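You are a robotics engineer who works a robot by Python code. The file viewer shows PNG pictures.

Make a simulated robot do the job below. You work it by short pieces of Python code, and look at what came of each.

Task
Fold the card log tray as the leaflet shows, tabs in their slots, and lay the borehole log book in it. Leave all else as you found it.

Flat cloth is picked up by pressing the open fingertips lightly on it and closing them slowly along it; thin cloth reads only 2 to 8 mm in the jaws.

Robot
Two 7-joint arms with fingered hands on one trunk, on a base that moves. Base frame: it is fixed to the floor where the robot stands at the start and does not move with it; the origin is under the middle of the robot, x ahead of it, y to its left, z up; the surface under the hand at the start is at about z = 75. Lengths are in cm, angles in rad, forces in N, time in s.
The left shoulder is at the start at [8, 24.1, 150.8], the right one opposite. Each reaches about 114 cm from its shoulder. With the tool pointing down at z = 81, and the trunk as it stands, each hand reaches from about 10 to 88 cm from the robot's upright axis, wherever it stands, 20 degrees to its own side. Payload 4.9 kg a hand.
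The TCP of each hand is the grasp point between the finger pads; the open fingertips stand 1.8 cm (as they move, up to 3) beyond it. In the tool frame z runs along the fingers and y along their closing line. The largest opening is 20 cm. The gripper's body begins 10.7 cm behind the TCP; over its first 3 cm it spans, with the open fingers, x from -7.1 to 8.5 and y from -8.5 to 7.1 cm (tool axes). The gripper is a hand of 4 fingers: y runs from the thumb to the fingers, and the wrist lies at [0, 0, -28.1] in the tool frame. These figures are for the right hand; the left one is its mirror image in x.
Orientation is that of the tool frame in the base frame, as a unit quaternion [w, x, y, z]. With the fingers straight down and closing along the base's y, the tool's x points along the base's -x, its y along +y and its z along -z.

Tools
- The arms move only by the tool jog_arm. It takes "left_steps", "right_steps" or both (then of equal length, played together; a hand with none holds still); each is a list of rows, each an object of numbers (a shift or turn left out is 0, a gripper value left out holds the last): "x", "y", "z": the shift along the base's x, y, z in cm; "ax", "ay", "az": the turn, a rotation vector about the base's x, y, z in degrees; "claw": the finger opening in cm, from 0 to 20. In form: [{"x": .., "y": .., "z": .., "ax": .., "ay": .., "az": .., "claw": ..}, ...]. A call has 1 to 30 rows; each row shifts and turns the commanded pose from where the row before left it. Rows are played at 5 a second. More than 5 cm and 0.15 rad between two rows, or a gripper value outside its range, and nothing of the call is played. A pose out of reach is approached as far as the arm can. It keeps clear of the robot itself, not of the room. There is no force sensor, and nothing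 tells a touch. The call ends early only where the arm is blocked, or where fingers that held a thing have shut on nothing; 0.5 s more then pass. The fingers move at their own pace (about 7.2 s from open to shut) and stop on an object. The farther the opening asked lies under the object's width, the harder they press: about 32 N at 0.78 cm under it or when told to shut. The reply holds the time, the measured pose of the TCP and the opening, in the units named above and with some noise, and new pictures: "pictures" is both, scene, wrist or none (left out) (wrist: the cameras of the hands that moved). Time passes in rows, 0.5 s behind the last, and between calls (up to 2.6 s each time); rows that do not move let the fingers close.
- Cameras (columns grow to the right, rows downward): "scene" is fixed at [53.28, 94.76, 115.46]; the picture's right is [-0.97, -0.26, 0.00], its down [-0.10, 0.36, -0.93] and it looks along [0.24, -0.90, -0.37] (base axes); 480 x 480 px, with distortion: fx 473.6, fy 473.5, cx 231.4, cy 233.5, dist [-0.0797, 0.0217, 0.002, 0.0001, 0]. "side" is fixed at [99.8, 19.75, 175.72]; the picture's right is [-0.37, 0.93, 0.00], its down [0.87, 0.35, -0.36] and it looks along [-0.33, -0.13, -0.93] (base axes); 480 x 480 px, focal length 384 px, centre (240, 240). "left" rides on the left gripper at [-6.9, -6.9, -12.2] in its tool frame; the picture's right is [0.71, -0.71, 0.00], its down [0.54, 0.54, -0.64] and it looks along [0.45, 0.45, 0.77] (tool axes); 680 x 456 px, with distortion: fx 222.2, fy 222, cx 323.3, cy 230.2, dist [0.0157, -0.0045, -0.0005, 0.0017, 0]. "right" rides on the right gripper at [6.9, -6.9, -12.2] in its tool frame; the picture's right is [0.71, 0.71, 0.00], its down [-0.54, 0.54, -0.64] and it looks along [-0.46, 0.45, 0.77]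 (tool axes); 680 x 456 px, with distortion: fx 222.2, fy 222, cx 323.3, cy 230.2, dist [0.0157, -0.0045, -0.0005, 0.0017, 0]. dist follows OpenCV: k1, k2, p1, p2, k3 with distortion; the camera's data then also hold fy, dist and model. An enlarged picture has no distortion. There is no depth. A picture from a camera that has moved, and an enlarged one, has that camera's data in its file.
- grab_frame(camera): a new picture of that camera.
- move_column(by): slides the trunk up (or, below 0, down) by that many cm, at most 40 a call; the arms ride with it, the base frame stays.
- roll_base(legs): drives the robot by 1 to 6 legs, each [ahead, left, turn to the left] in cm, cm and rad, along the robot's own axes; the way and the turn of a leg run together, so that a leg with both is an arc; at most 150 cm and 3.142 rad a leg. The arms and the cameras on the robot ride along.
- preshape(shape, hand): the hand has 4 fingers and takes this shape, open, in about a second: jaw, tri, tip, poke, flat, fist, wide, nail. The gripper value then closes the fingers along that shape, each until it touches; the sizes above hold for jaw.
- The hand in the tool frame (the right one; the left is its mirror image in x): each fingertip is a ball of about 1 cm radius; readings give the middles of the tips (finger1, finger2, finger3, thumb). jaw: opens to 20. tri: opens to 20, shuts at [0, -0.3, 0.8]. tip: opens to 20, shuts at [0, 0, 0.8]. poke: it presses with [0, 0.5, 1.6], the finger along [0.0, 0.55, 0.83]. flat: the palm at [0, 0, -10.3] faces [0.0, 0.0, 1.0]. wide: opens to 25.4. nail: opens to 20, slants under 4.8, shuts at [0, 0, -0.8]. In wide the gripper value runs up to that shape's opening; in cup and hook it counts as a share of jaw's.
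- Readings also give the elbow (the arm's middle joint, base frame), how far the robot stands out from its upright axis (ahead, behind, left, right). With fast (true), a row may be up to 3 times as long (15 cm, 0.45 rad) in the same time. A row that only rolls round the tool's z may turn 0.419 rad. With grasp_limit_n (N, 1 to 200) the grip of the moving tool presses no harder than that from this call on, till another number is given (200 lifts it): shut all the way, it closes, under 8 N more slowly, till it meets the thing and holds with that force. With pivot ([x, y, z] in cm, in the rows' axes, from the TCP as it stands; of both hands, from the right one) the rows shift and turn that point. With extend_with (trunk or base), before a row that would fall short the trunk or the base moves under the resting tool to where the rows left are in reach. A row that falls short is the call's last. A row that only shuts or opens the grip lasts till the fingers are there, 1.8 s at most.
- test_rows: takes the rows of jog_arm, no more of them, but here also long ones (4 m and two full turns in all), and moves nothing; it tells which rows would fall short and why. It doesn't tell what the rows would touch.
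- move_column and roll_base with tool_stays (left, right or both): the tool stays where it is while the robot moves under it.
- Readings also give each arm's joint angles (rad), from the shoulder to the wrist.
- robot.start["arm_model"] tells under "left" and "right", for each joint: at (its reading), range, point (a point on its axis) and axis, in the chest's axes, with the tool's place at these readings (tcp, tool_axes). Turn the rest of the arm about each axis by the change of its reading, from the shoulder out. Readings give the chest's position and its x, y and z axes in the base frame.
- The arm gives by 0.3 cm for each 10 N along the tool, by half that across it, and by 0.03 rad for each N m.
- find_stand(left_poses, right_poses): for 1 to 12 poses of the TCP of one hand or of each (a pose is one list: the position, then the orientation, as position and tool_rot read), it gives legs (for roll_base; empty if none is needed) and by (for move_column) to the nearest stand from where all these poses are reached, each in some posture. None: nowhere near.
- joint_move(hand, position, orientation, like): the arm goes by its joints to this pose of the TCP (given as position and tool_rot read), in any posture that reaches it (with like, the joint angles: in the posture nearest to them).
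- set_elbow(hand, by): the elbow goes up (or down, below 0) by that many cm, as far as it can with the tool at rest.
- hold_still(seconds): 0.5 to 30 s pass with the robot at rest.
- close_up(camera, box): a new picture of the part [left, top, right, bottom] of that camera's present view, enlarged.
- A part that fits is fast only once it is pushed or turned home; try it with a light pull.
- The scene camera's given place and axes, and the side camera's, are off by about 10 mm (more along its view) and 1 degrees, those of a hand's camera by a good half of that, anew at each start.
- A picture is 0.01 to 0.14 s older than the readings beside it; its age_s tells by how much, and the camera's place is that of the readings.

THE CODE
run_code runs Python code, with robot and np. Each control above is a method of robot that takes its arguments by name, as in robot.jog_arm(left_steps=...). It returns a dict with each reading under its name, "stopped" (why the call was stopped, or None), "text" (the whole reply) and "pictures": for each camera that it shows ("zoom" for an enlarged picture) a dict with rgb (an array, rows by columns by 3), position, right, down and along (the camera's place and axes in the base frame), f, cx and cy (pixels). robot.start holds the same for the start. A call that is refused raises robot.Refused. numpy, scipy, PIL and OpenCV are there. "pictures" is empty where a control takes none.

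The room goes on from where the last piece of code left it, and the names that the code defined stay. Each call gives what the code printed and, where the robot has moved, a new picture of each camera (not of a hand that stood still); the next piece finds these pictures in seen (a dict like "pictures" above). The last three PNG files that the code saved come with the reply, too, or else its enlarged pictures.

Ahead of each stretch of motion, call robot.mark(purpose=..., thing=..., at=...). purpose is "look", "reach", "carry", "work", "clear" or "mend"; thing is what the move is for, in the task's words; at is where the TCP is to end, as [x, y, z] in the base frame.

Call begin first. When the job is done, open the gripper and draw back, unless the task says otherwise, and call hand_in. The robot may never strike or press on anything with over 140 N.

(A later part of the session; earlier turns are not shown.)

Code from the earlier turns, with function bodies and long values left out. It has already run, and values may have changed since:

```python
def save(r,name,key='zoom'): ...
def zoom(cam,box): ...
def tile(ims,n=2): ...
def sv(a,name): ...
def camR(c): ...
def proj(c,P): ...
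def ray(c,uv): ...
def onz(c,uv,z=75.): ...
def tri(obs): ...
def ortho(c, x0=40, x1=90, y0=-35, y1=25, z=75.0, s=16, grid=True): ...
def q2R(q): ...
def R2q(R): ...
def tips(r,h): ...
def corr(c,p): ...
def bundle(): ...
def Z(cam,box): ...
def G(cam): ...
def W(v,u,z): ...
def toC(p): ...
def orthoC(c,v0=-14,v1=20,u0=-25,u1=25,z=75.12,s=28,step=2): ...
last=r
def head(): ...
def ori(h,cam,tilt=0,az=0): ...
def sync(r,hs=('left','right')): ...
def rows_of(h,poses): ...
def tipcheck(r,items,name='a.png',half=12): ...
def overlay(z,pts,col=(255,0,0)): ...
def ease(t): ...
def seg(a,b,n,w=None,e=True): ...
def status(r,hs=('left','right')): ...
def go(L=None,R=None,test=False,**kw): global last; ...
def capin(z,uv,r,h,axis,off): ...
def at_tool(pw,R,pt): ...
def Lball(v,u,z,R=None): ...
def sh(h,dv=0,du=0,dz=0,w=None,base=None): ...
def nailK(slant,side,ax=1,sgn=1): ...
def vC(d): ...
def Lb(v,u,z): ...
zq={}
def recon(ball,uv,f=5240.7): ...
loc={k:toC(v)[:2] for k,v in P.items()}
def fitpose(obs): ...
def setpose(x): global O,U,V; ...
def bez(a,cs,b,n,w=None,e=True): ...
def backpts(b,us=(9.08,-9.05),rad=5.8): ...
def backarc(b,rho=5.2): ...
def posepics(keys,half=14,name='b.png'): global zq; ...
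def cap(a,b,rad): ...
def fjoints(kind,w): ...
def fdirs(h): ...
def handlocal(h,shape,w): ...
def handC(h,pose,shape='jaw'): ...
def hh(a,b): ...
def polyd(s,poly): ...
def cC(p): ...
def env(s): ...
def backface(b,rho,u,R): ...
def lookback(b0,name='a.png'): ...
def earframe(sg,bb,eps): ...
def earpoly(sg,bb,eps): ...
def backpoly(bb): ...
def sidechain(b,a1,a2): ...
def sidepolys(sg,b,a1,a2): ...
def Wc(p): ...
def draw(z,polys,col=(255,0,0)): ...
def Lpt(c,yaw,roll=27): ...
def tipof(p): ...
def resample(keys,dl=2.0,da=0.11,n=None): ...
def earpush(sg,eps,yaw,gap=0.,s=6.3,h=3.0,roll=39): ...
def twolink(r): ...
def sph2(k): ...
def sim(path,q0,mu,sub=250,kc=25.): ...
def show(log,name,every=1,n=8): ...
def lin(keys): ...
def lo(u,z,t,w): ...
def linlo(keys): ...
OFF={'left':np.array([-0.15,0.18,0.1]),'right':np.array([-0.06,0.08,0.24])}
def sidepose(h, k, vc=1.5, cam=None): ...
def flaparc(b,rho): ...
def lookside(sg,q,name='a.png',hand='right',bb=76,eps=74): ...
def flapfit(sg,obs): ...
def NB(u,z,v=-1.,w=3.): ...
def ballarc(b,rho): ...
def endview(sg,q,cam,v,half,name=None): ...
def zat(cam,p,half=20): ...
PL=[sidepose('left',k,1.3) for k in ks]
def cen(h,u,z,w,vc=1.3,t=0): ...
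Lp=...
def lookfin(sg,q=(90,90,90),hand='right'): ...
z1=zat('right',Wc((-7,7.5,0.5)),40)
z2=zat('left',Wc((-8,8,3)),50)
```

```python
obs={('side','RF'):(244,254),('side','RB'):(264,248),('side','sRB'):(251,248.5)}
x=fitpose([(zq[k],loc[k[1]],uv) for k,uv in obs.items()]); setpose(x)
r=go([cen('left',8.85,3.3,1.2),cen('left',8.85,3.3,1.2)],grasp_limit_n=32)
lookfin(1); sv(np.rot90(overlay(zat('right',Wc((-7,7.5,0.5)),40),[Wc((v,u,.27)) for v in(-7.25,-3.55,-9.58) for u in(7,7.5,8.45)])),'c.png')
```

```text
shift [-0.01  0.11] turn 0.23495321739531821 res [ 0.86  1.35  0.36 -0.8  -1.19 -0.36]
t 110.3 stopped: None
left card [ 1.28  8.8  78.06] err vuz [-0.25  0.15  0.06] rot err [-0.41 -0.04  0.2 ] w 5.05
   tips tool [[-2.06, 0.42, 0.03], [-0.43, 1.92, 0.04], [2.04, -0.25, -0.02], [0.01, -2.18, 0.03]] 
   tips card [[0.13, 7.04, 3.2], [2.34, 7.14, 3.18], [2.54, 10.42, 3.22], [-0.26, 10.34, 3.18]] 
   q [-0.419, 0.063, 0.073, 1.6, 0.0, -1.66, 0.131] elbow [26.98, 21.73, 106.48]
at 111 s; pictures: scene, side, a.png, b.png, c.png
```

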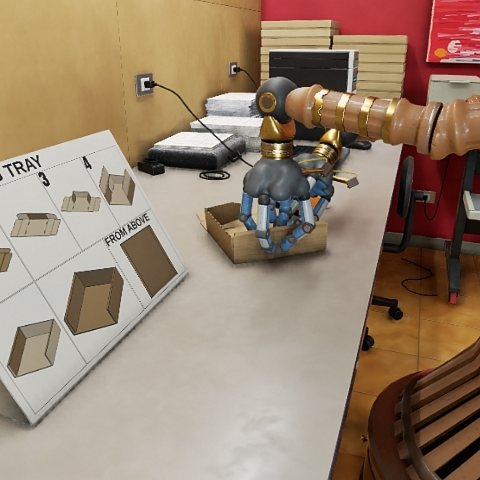

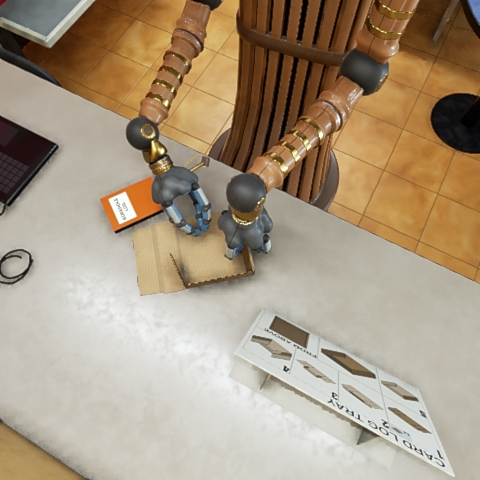

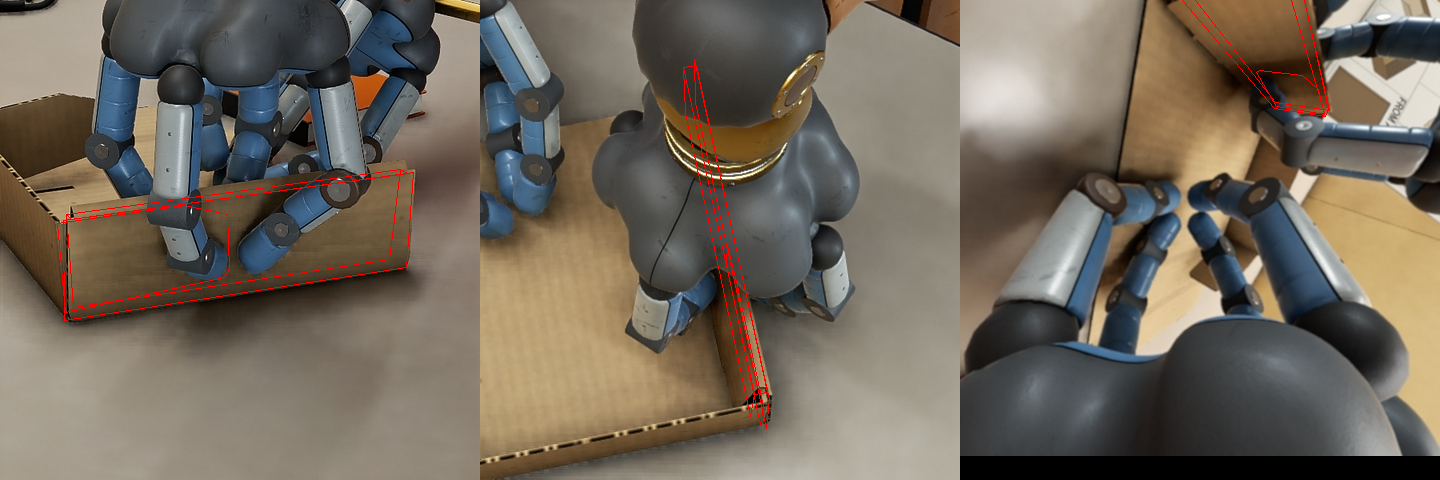

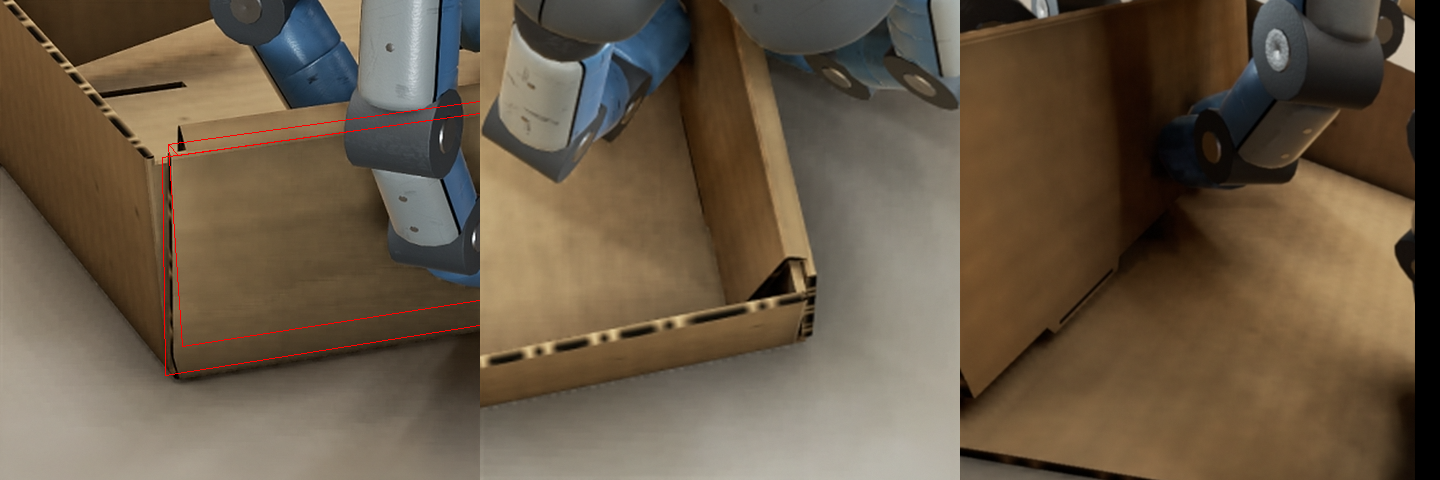

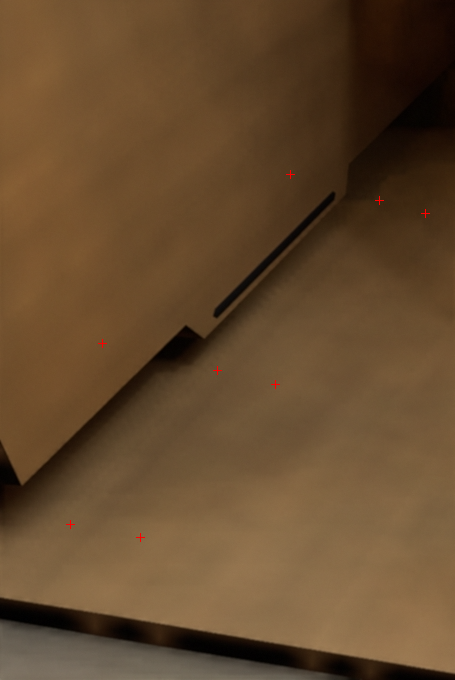

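```python
r=go([cen('left',8.85,3.3,0.)]*3,grasp_limit_n=45)
def tabview(sg=1,hand='right'): return np.rot90(overlay(zat(hand,Wc((-7,sg*8,0.5)),45),[Wc((v,sg*u,.27)) for v in(-7.25,-3.55,-9.58) for u in(7.5,8,8.45)]),sg)
sv(tile([tabview(),endview(1,(90,90,90),'scene',9,20),zat('side',Wc((9,8.5,4)),14)],3),'c.png')
```

```text
t 111.3 stopped: None
left card [ 1.17  8.82 77.95] err vuz [-0.36  0.17 -0.05] rot err [-0.34 -0.13  0.2 ] w 4.93
   tips tool [[-1.62, 0.5, -0.07], [-0.42, 1.68, -0.1], [1.93, -0.31, -0.06], [-0.05, -1.96, 0.02]] 
   tips card [[0.39, 7.32, 3.18], [2.07, 7.34, 3.21], [2.31, 10.41, 3.15], [-0.25, 10.17, 3.07]] 
   q [-0.419, 0.063, 0.073, 1.6, -0.002, -1.66, 0.131] elbow [27.16, 21.49, 106.67]
at 111 s; pictures: scene, side, c.png
```

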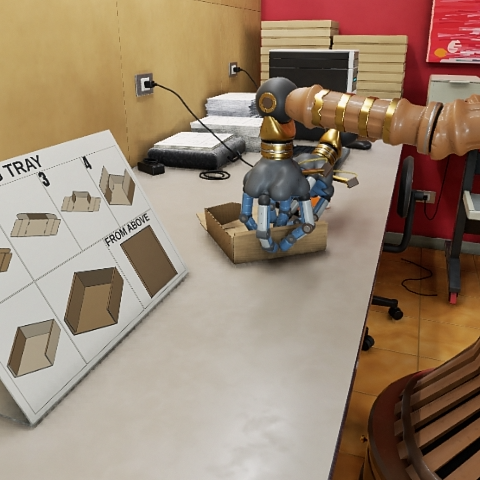

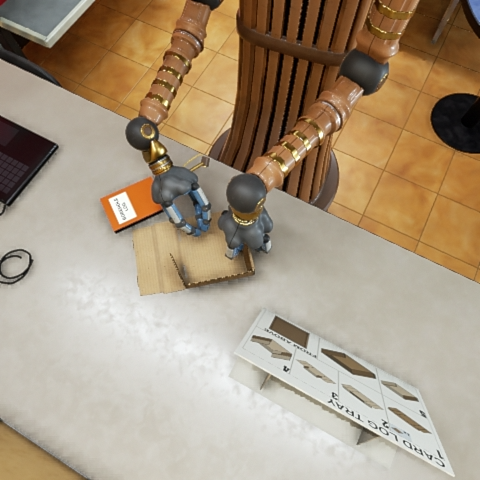

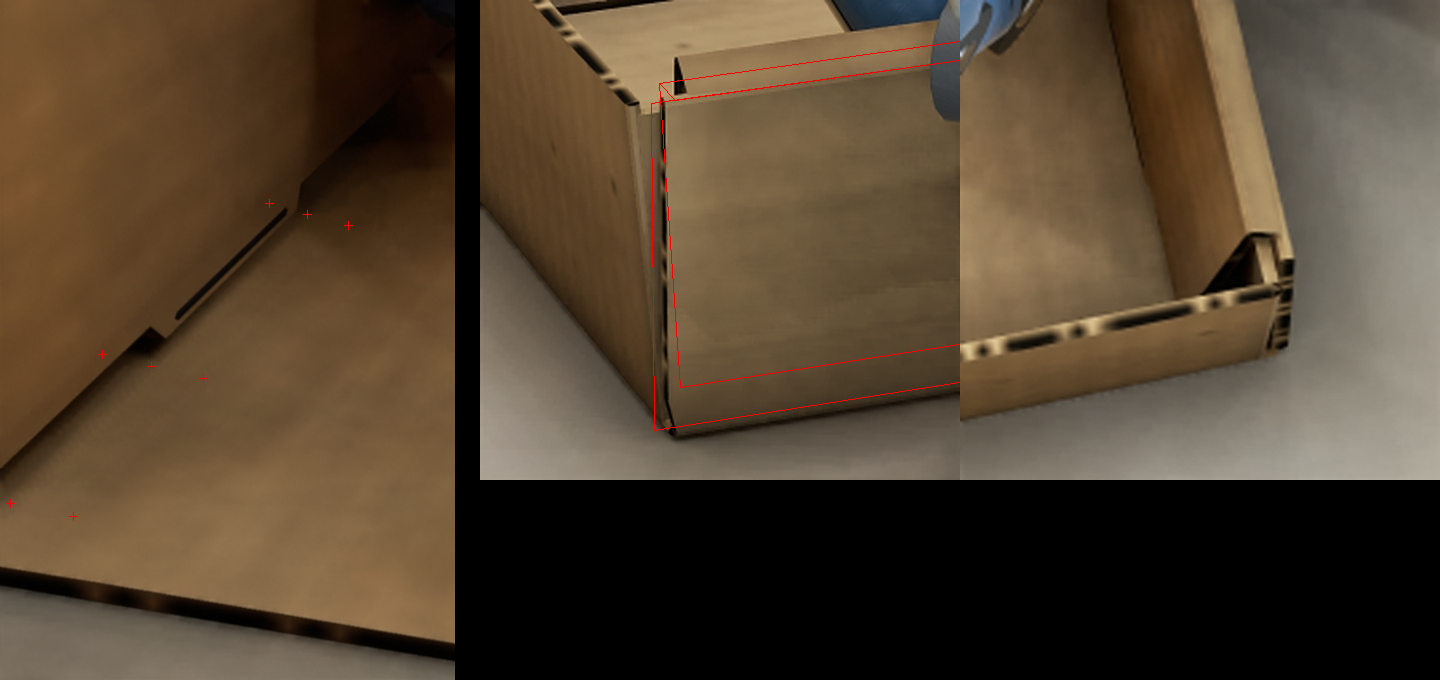

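```python
r=robot.hold_still(seconds=2); last=r; status(r)
sv(tile([tabview(),endview(1,(90,90,90),'scene',9,20),zat('side',Wc((9,8.5,4)),14)],3),'c.png')
posepics((('side','RF'),('side','RB'),('side','sRB')))
```

```text
left card [ 1.18  8.82 77.95] err vuz [-0.35  0.17 -0.05] rot err [-0.32  0.03  0.2 ] w 4.93
   tips tool [[-1.59, 0.42, -0.07], [-0.4, 1.65, -0.1], [1.93, -0.31, -0.06], [-0.05, -1.96, 0.02]] 
   tips card [[0.36, 7.39, 3.18], [2.07, 7.37, 3.2], [2.32, 10.4, 3.15], [-0.24, 10.16, 3.08]] 
   q [-0.419, 0.063, 0.073, 1.6, -0.002, -1.66, 0.131] elbow [26.92, 21.63, 106.61]
right card [-5.68 -2.96 77.86] err vuz [ 0.06 -0.14  1.01] rot err [-0.05 -0.43  0.22] w 1.52
   tips tool [[1.68, -0.03, 0.84], [0.03, 1.76, 0.82], [-1.69, 0.03, 0.8], [-0.02, -1.68, 0.83]] 
   tips card [[-4.92, -1.27, 3.36], [-3.86, -3.46, 3.47], [-5.29, -4.13, 1.6], [-6.28, -1.95, 1.55]] 
   q [0.063, -0.225, -0.044, 1.641, 0.841, -1.044, -0.543] elbow [14.69, -23.47, 106.3]
side RF [[244.86 255.35]]
side RB [[248.36 247.2 ]]
side sRB [[249.81 248.14]]
at 113 s; pictures: scene, side, c.png, b.png
```

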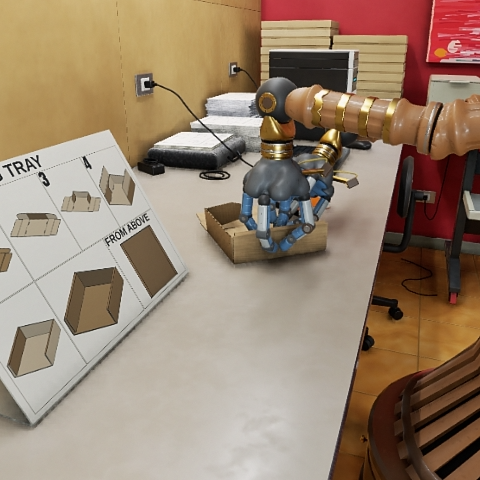

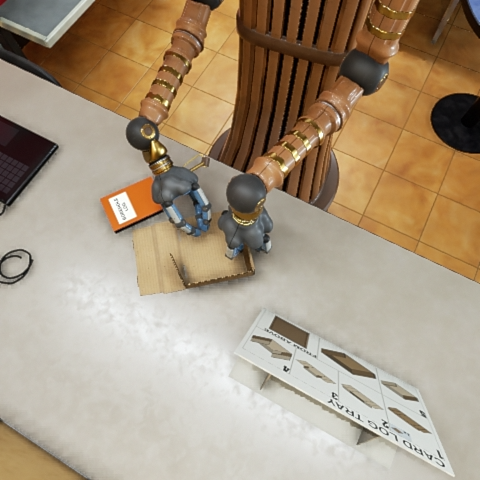

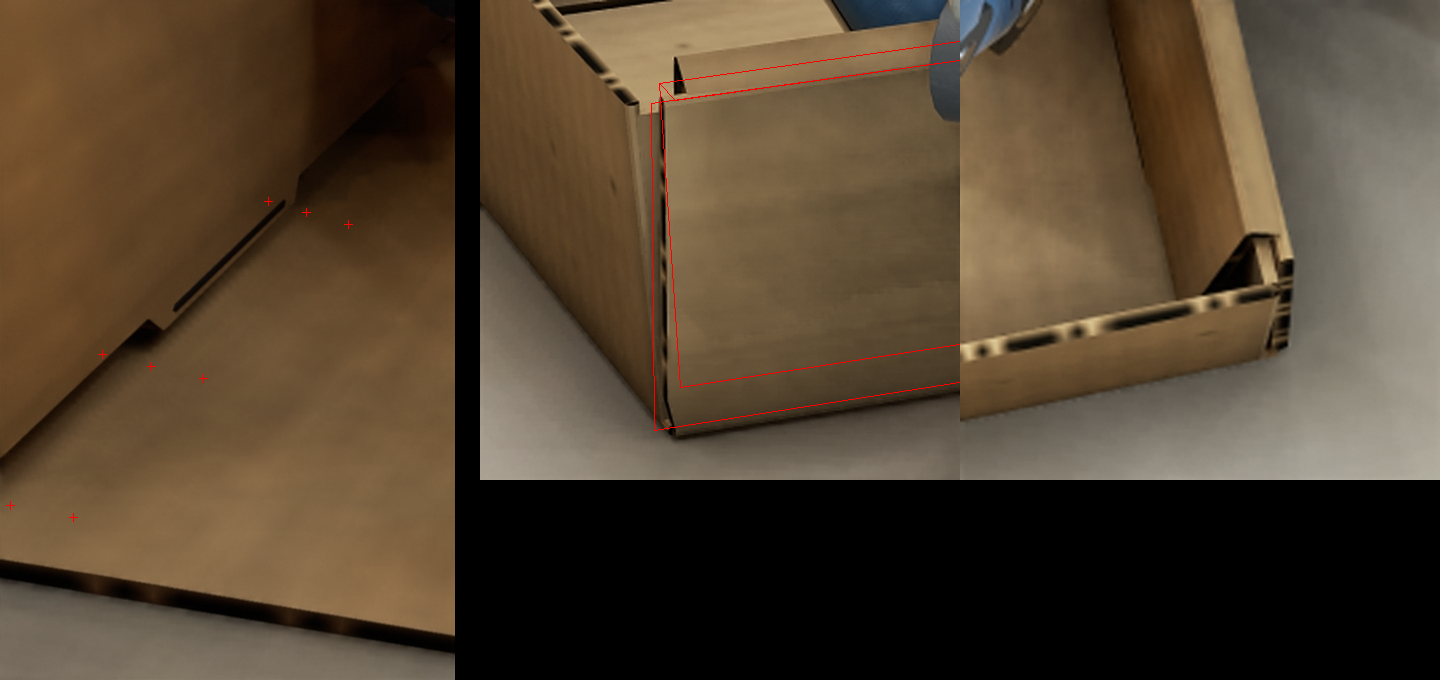

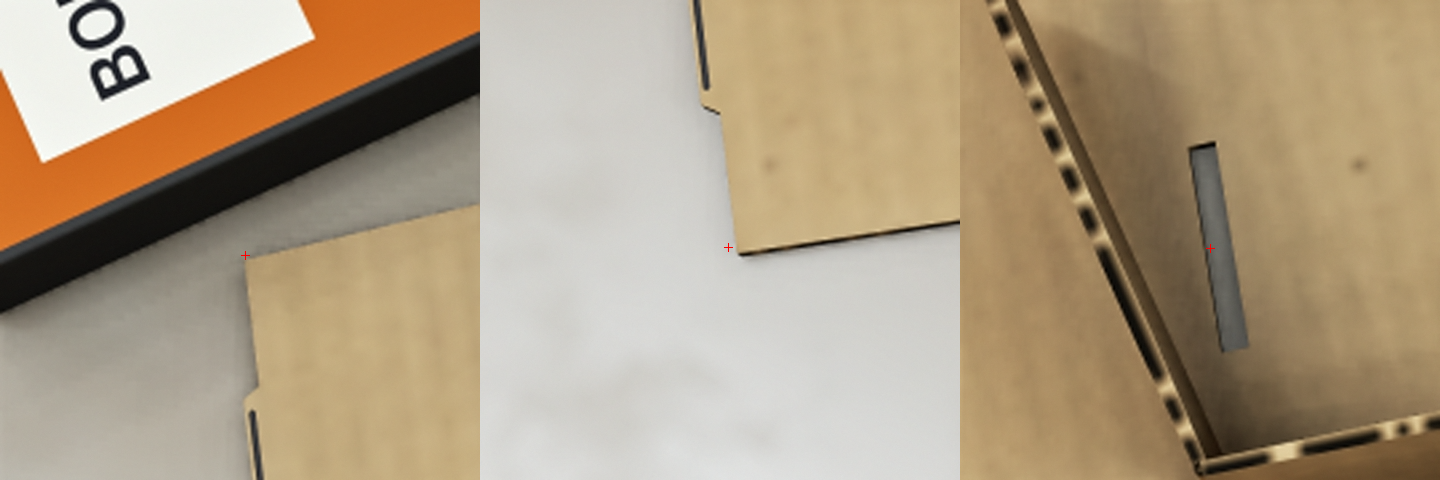

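```python
obs={('side','RF'):(246,259),('side','RB'):(258,253),('side','sRB'):(258.7,247.5)}
x=fitpose([(zq[k],loc[k[1]],uv) for k,uv in obs.items()]); setpose(x)
r=go([sh('left',0,0.1,0.05)]*3,grasp_limit_n=65)
sv(tile([tabview(),endview(1,(90,90,90),'scene',9,20),zat('side',Wc((9,8.5,4)),14)],3),'c.png')
```

```text
shift [-0.05  0.09] turn 0.41010856445288024 res [ 0.69  1.64  0.58 -1.45 -1.25  0.06]
t 114.1 stopped: None
left card [ 1.44  8.71 78.03] err vuz [-0.19  0.06 -0.02] rot err [-0.32  0.03  0.2 ] w 4.95
   tips tool [[-1.59, 0.42, -0.07], [-0.4, 1.65, -0.1], [1.7, -0.26, -0.11], [-0.05, -1.96, 0.02]] 
   tips card [[0.61, 7.29, 3.26], [2.32, 7.26, 3.28], [2.47, 10.09, 3.28], [0.03, 10.07, 3.16]] 
   q [-0.419, 0.065, 0.073, 1.6, -0.002, -1.662, 0.129] elbow [26.92, 21.63, 106.61]
at 114 s; pictures: scene, side, c.png
```

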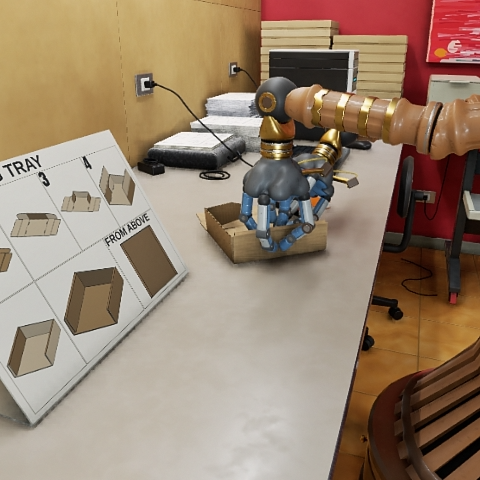

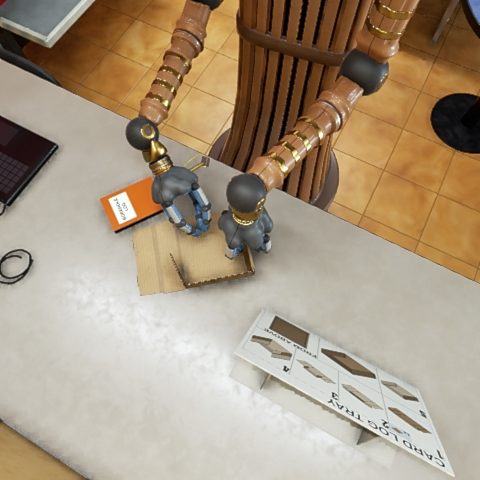

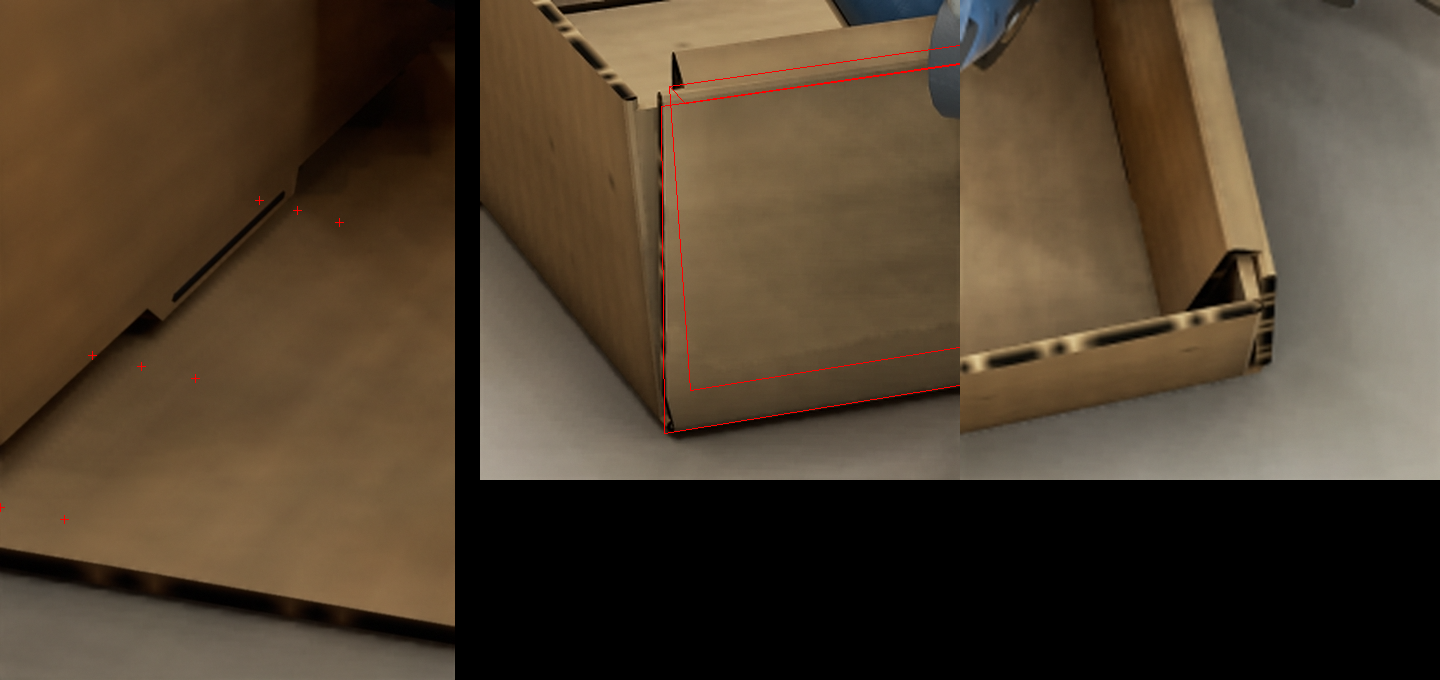

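```python
zR=Z('right',[240,0,480,160]); zL=Z('left',[270,0,420,100])
im=overlay(zL,[Wc((v,u,0.6)) for v in(-7,-5.4,-3.8) for u in(7.5,8,8.45)]); im=overlay(dict(zL,rgb=im),[Wc((v,u,6.2)) for v in(-8,-7,-6) for u in(8,8.5,9,9.5)],(0,0,255))
sv(tile([im,overlay(zR,[Wc((v,u,.27)) for v in(-10.25,-7.25,-3.55) for u in(4,6,8,8.45,9.4)])]),'a.png')
zs1=zat('side',Wc((7,8.5,3)),12); zs2=zat('scene',Wc((-10.3,9,3)),22)
sv(tile([overlay(zs1,[Wc((v,u,.6)) for v in(4,5.4,7,9) for u in(7.5,8,8.45)]),draw(zs2,sidepolys(1,90,90,90))]),'b.png')
```

```text
at 114 s; pictures: a.png, b.png
```

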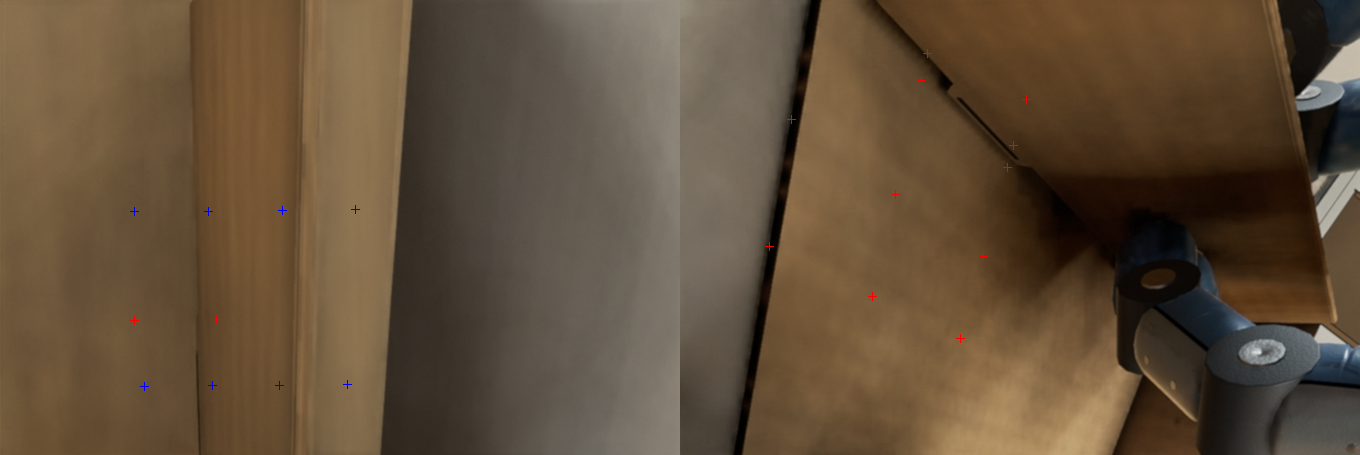

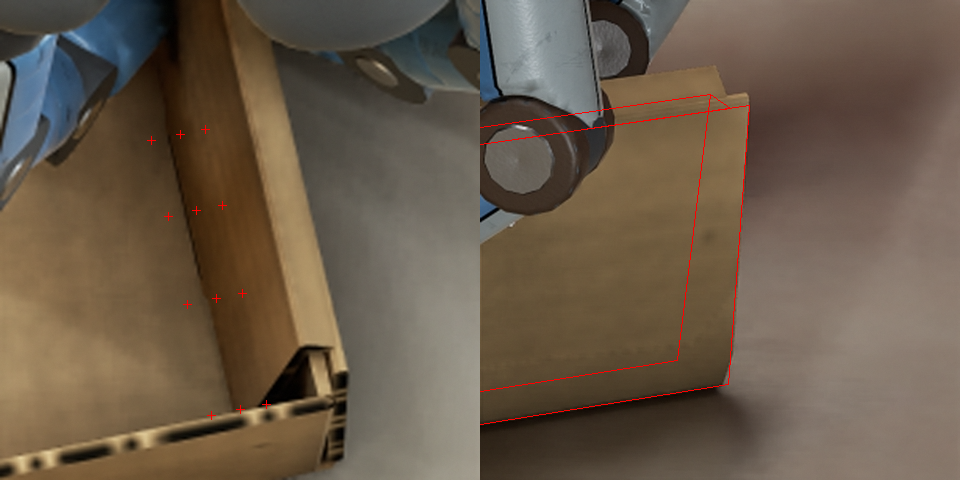

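```python
OFF['left']=np.array([-0.2,0.12,0.1])
r=go([cen('left',8.75,3.1,0.,vc=1.4),cen('left',8.65,2.8,0.,vc=1.4),cen('left',8.55,2.45,0.,vc=1.4),cen('left',8.5,2.1,0.,vc=1.4),cen('left',8.5,1.8,0.,vc=1.4),cen('left',8.5,1.6,0.,vc=1.4)],grasp_limit_n=14)
sv(tile([tabview(),endview(1,(90,90,90),'scene',9,20),zat('side',Wc((7,8.5,4)),14)],3),'b.png')
```

```text
t 115.8 stopped: None
left card [ 1.39  8.63 76.94] err vuz [-0.21  0.25  0.59] rot err [0.11 0.23 0.43] w 4.47
   tips tool [[-1.83, 0.3, 0.13], [-0.32, 1.75, 0.13], [1.86, -0.38, 0.11], [0.03, -2.19, 0.33]] 
   tips card [[0.32, 7.11, 1.96], [2.41, 7.17, 1.95], [2.42, 10.22, 1.98], [-0.15, 10.19, 1.77]] 
   q [-0.419, 0.073, 0.072, 1.56, -0.005, -1.635, 0.143] elbow [27.49, 21.57, 106.61]
at 116 s; pictures: scene, left, side, b.png
```

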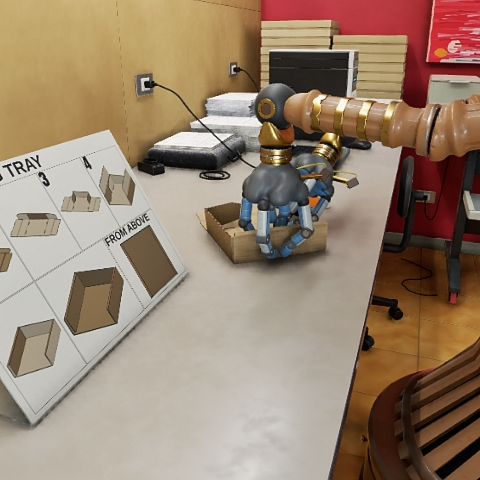

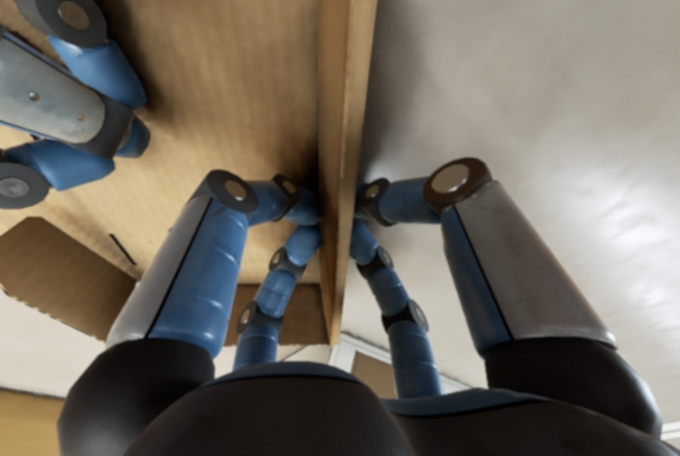

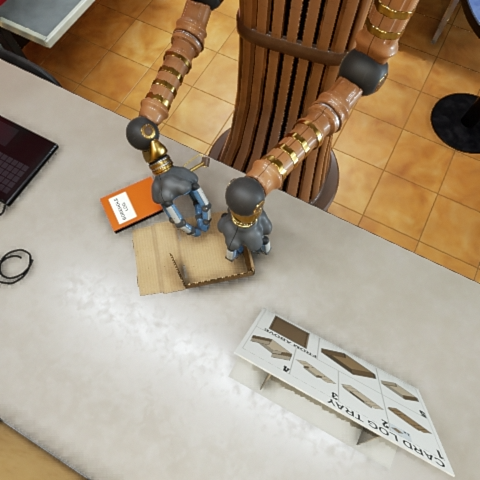

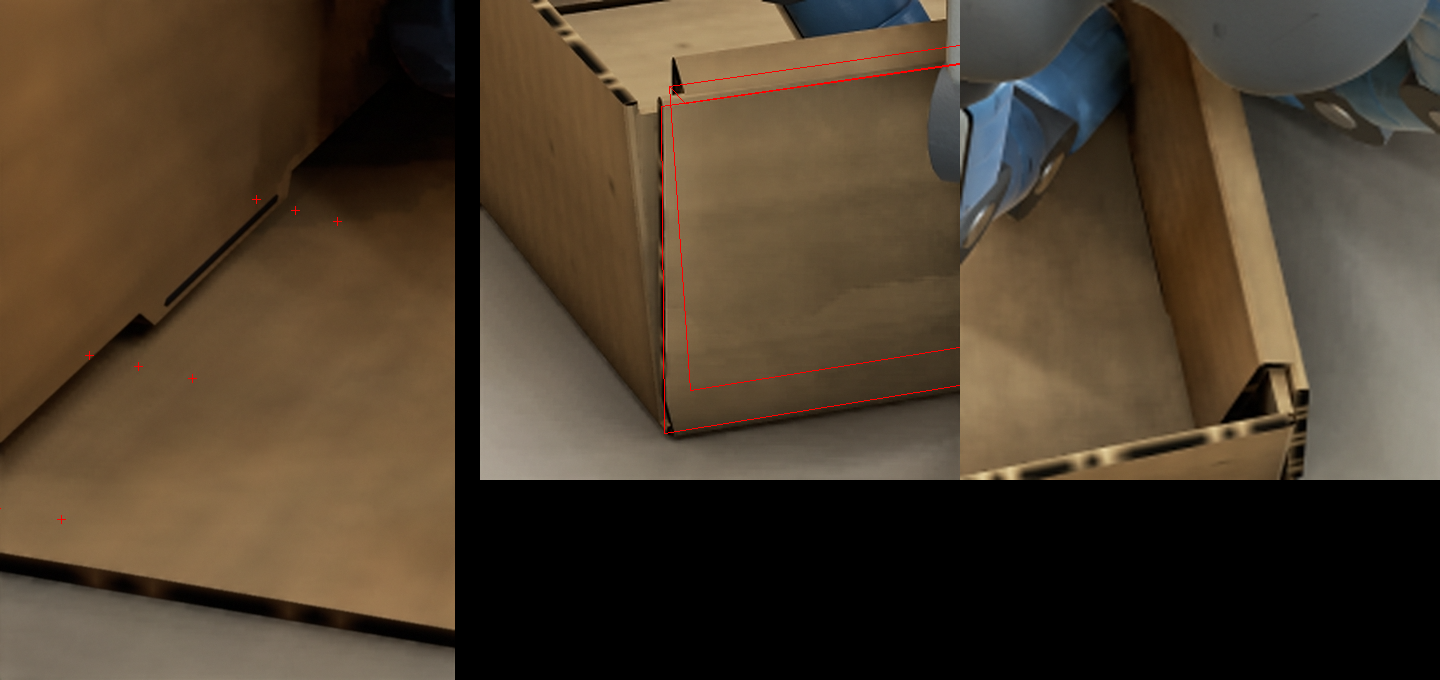

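```python
r=go([cen('left',8.6,1.85,0.,vc=1.4),cen('left',8.75,1.95,0.,vc=1.4),cen('left',8.85,1.95,0.,vc=1.4),cen('left',8.9,1.95,0.,vc=1.4)],grasp_limit_n=40)
sv(tile([tabview(),endview(1,(90,90,90),'scene',9,20),overlay(zat('side',Wc((7,8.5,4)),14),[Wc((v,u,.6)) for v in(4,5.4,7,9) for u in(7.5,8,8.45)])],3),'b.png')
```

```text
t 117.0 stopped: None
left card [ 1.37  9.11 76.73] err vuz [-0.23  0.33  0.03] rot err [0.11 0.23 0.27] w 3.82
   tips tool [[-1.35, 0.36, -0.05], [-0.27, 1.44, 0.03], [1.19, -0.37, -0.09], [-0.05, -1.62, 0.01]] 
   tips card [[0.67, 7.9, 1.93], [2.2, 7.9, 1.84], [1.94, 10.21, 1.97], [0.18, 10.21, 1.88]] 
   q [-0.417, 0.063, 0.072, 1.569, -0.005, -1.635, 0.14] elbow [27.05, 21.72, 106.52]
at 117 s; pictures: scene, left, side, b.png
```

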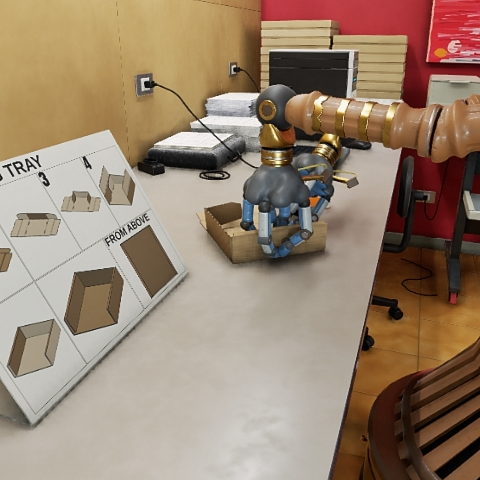

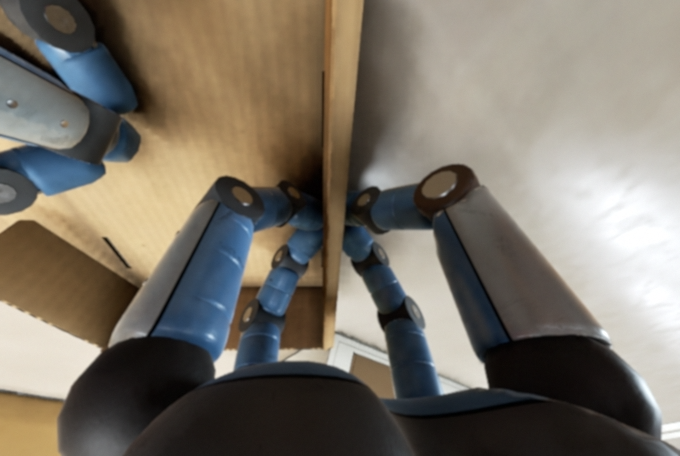

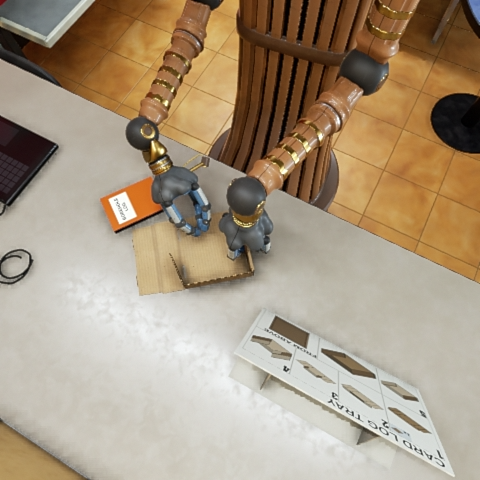

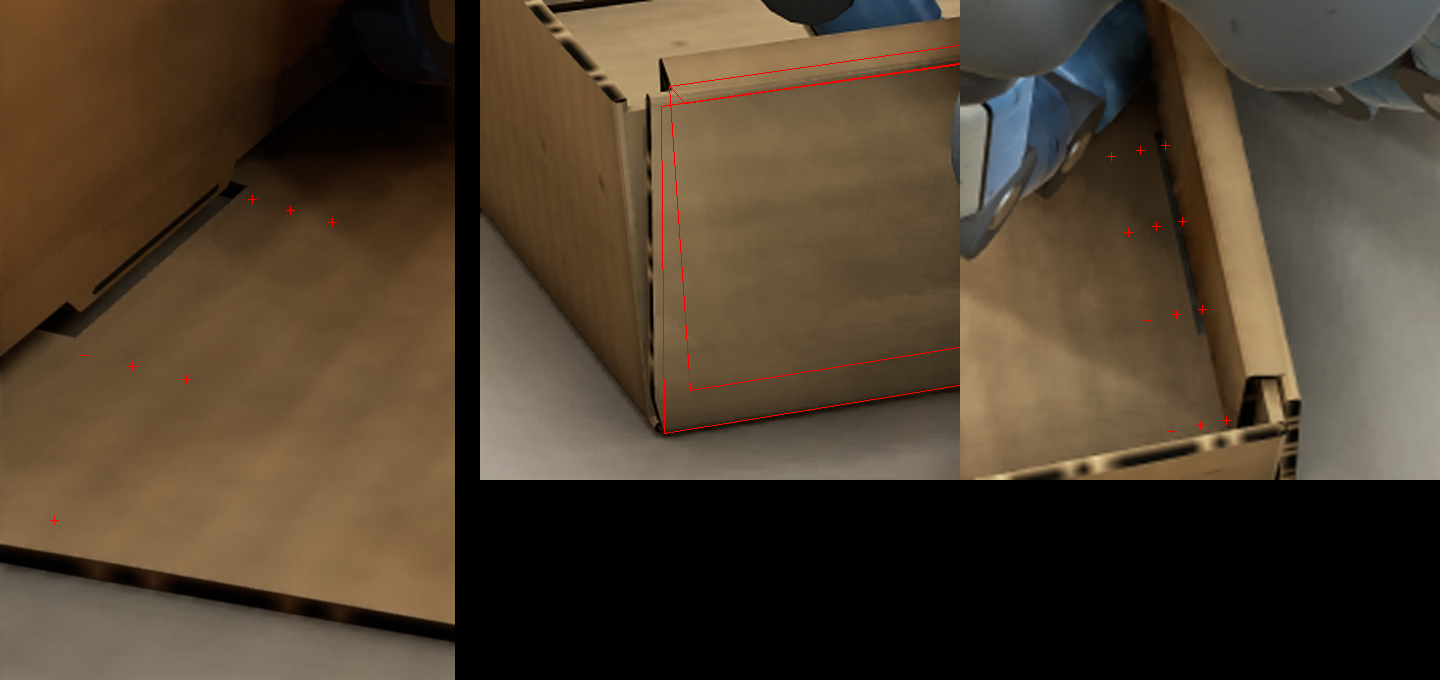

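```python
r=go([cen('left',8.85,1.8,0.,vc=1.4),cen('left',8.8,1.65,0.,vc=1.4),cen('left',8.78,1.5,0.,vc=1.4),cen('left',8.78,1.45,0.,vc=1.4)],grasp_limit_n=9)
def looktab(sg=1,hand='right',name='b.png'):
    sv(tile([np.rot90(zat(hand,Wc((-6,sg*8.5,0.5)),40)['rgb'],sg)[100:580],endview(sg,(90,90,90),'scene',9,20),zat('side',Wc((7,sg*8.5,4)),14)],3),name)
looktab()
```

```text
t 118.3 stopped: None
left card [ 1.5   8.96 76.59] err vuz [-0.1   0.3   0.39] rot err [0.02 0.16 0.27] w 3.82
   tips tool [[-1.64, 0.19, 0.17], [-0.26, 1.7, 0.24], [1.72, -0.23, 0.16], [-0.03, -1.9, 0.17]] 
   tips card [[0.48, 7.66, 1.57], [2.52, 7.58, 1.5], [2.55, 10.35, 1.58], [0.13, 10.28, 1.58]] 
   q [-0.417, 0.068, 0.072, 1.56, -0.005, -1.63, 0.14] elbow [27.18, 21.66, 106.45]
at 118 s; pictures: scene, side, b.png
```

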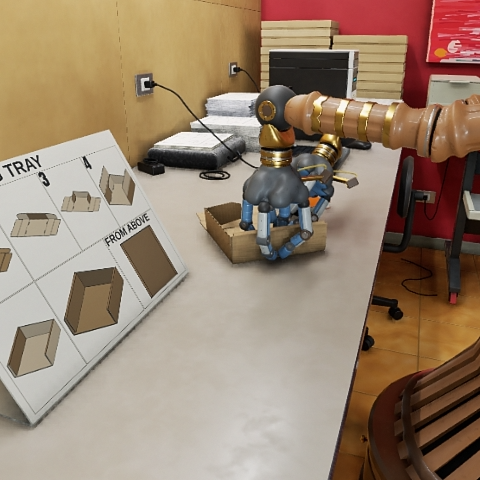

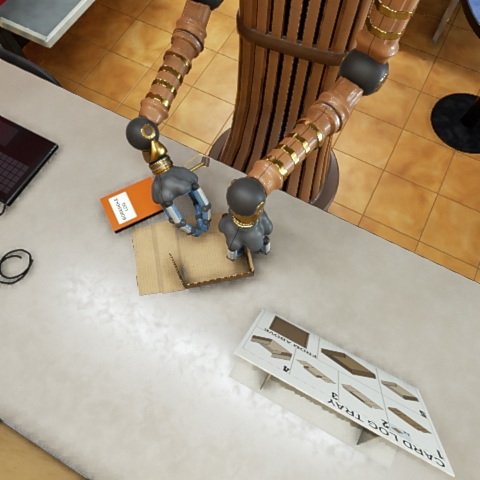

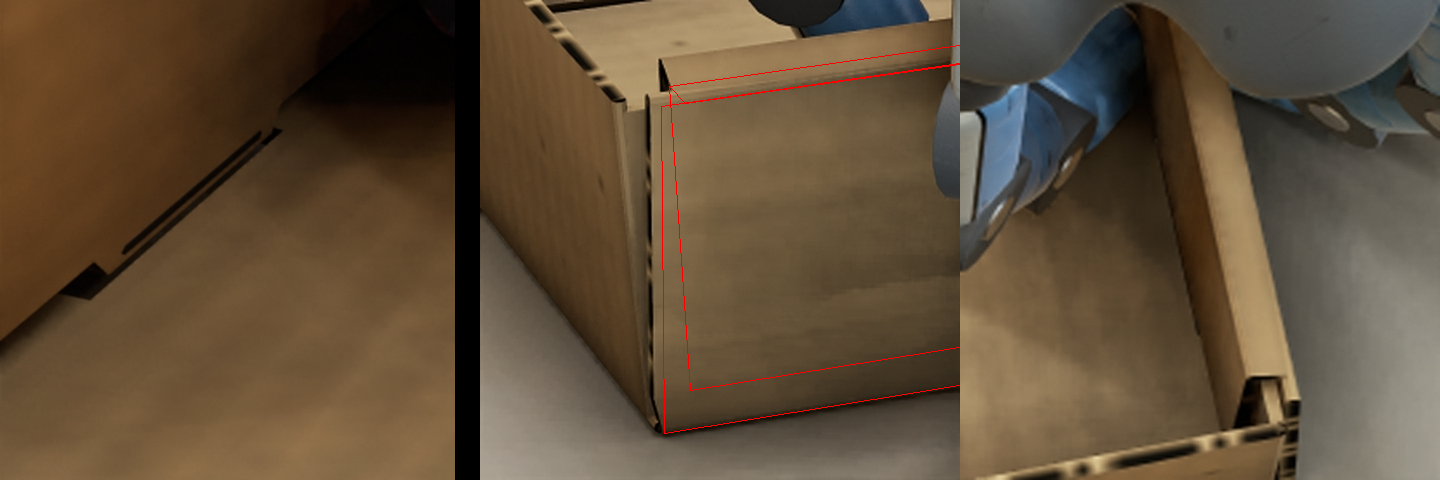

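```python
r=go([cen('left',8.78,1.6,4.5,vc=1.4),cen('left',8.78,1.9,4.5,vc=1.4),cen('left',8.78,2.4,4.5,vc=1.4),cen('left',8.78,2.8,4.5,vc=1.4)])
looktab()
```

```text
t 119.6 stopped: None
left card [ 1.36  8.84 77.57] err vuz [-0.24  0.18  0.02] rot err [0.02 0.16 0.27] w 4.51
   tips tool [[-2.05, 0.31, 0.26], [-0.33, 2.16, 0.26], [2.03, -0.25, 0.35], [-0.02, -2.23, 0.28]] 
   tips card [[0.14, 7.16, 2.46], [2.66, 7.08, 2.45], [2.61, 10.46, 2.37], [-0.24, 10.39, 2.45]] 
   q [-0.417, 0.065, 0.07, 1.59, -0.003, -1.655, 0.143] elbow [27.09, 21.72, 106.5]
at 120 s; pictures: scene, left, side, b.png
```

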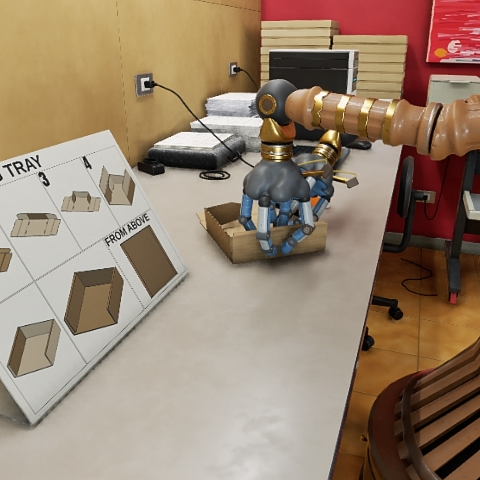

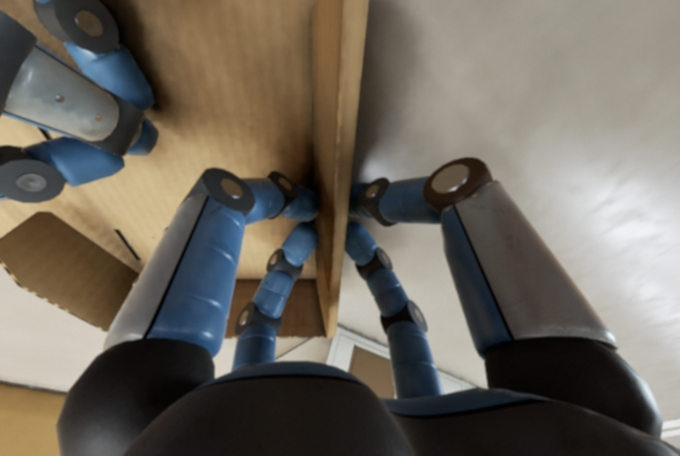

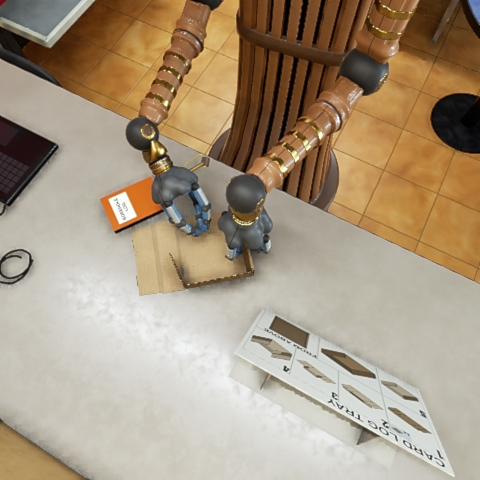

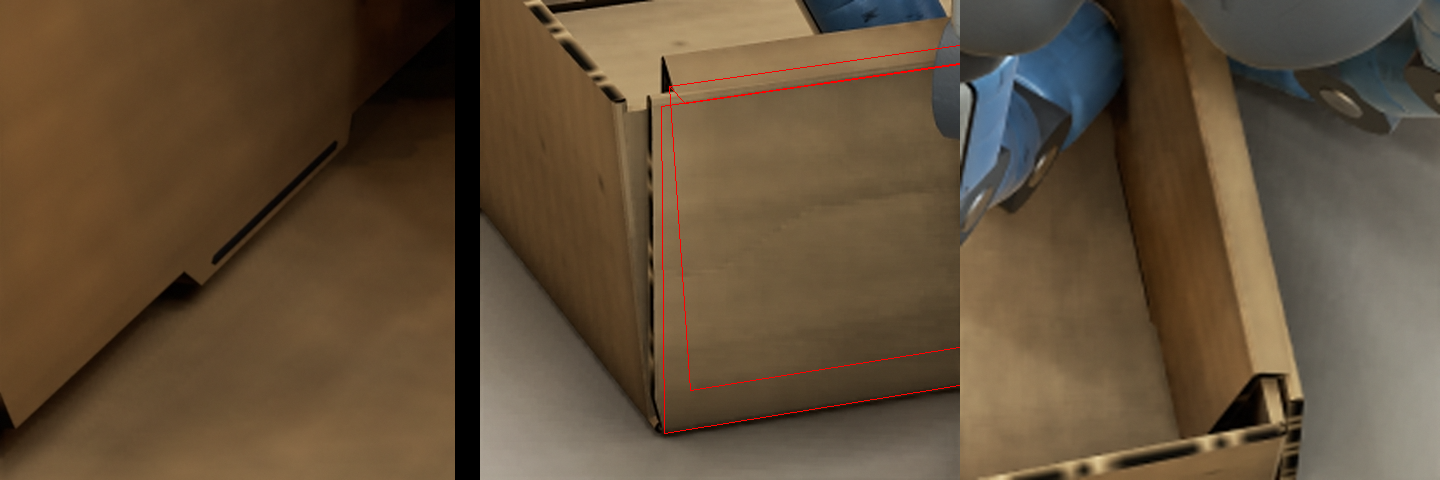

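```python
robot.mark(purpose="mend",thing="left tabs of the card log tray",at=cen('left',8.8,2.0,3.5)[0].tolist())
r=go([cen('left',8.8,2.8,3.5,vc=1.4),cen('left',8.85,2.8,3.5,vc=1.4)],grasp_limit_n=25)
looktab()
```

```text
t 120.9 stopped: None
left card [ 1.26  8.95 77.57] err vuz [-0.34  0.22  0.02] rot err [0.02 0.16 0.43] w 3.57
   tips tool [[-1.6, 0.16, 0.23], [-0.25, 1.59, 0.2], [1.59, -0.16, 0.25], [-0.07, -1.91, 0.27]] 
   tips card [[0.25, 7.7, 2.49], [2.21, 7.66, 2.52], [2.26, 10.2, 2.47], [-0.15, 10.25, 2.46]] 
   q [-0.415, 0.063, 0.07, 1.593, -0.003, -1.656, 0.14] elbow [27.21, 21.34, 106.71]
at 121 s; pictures: scene, left, side, b.png
```

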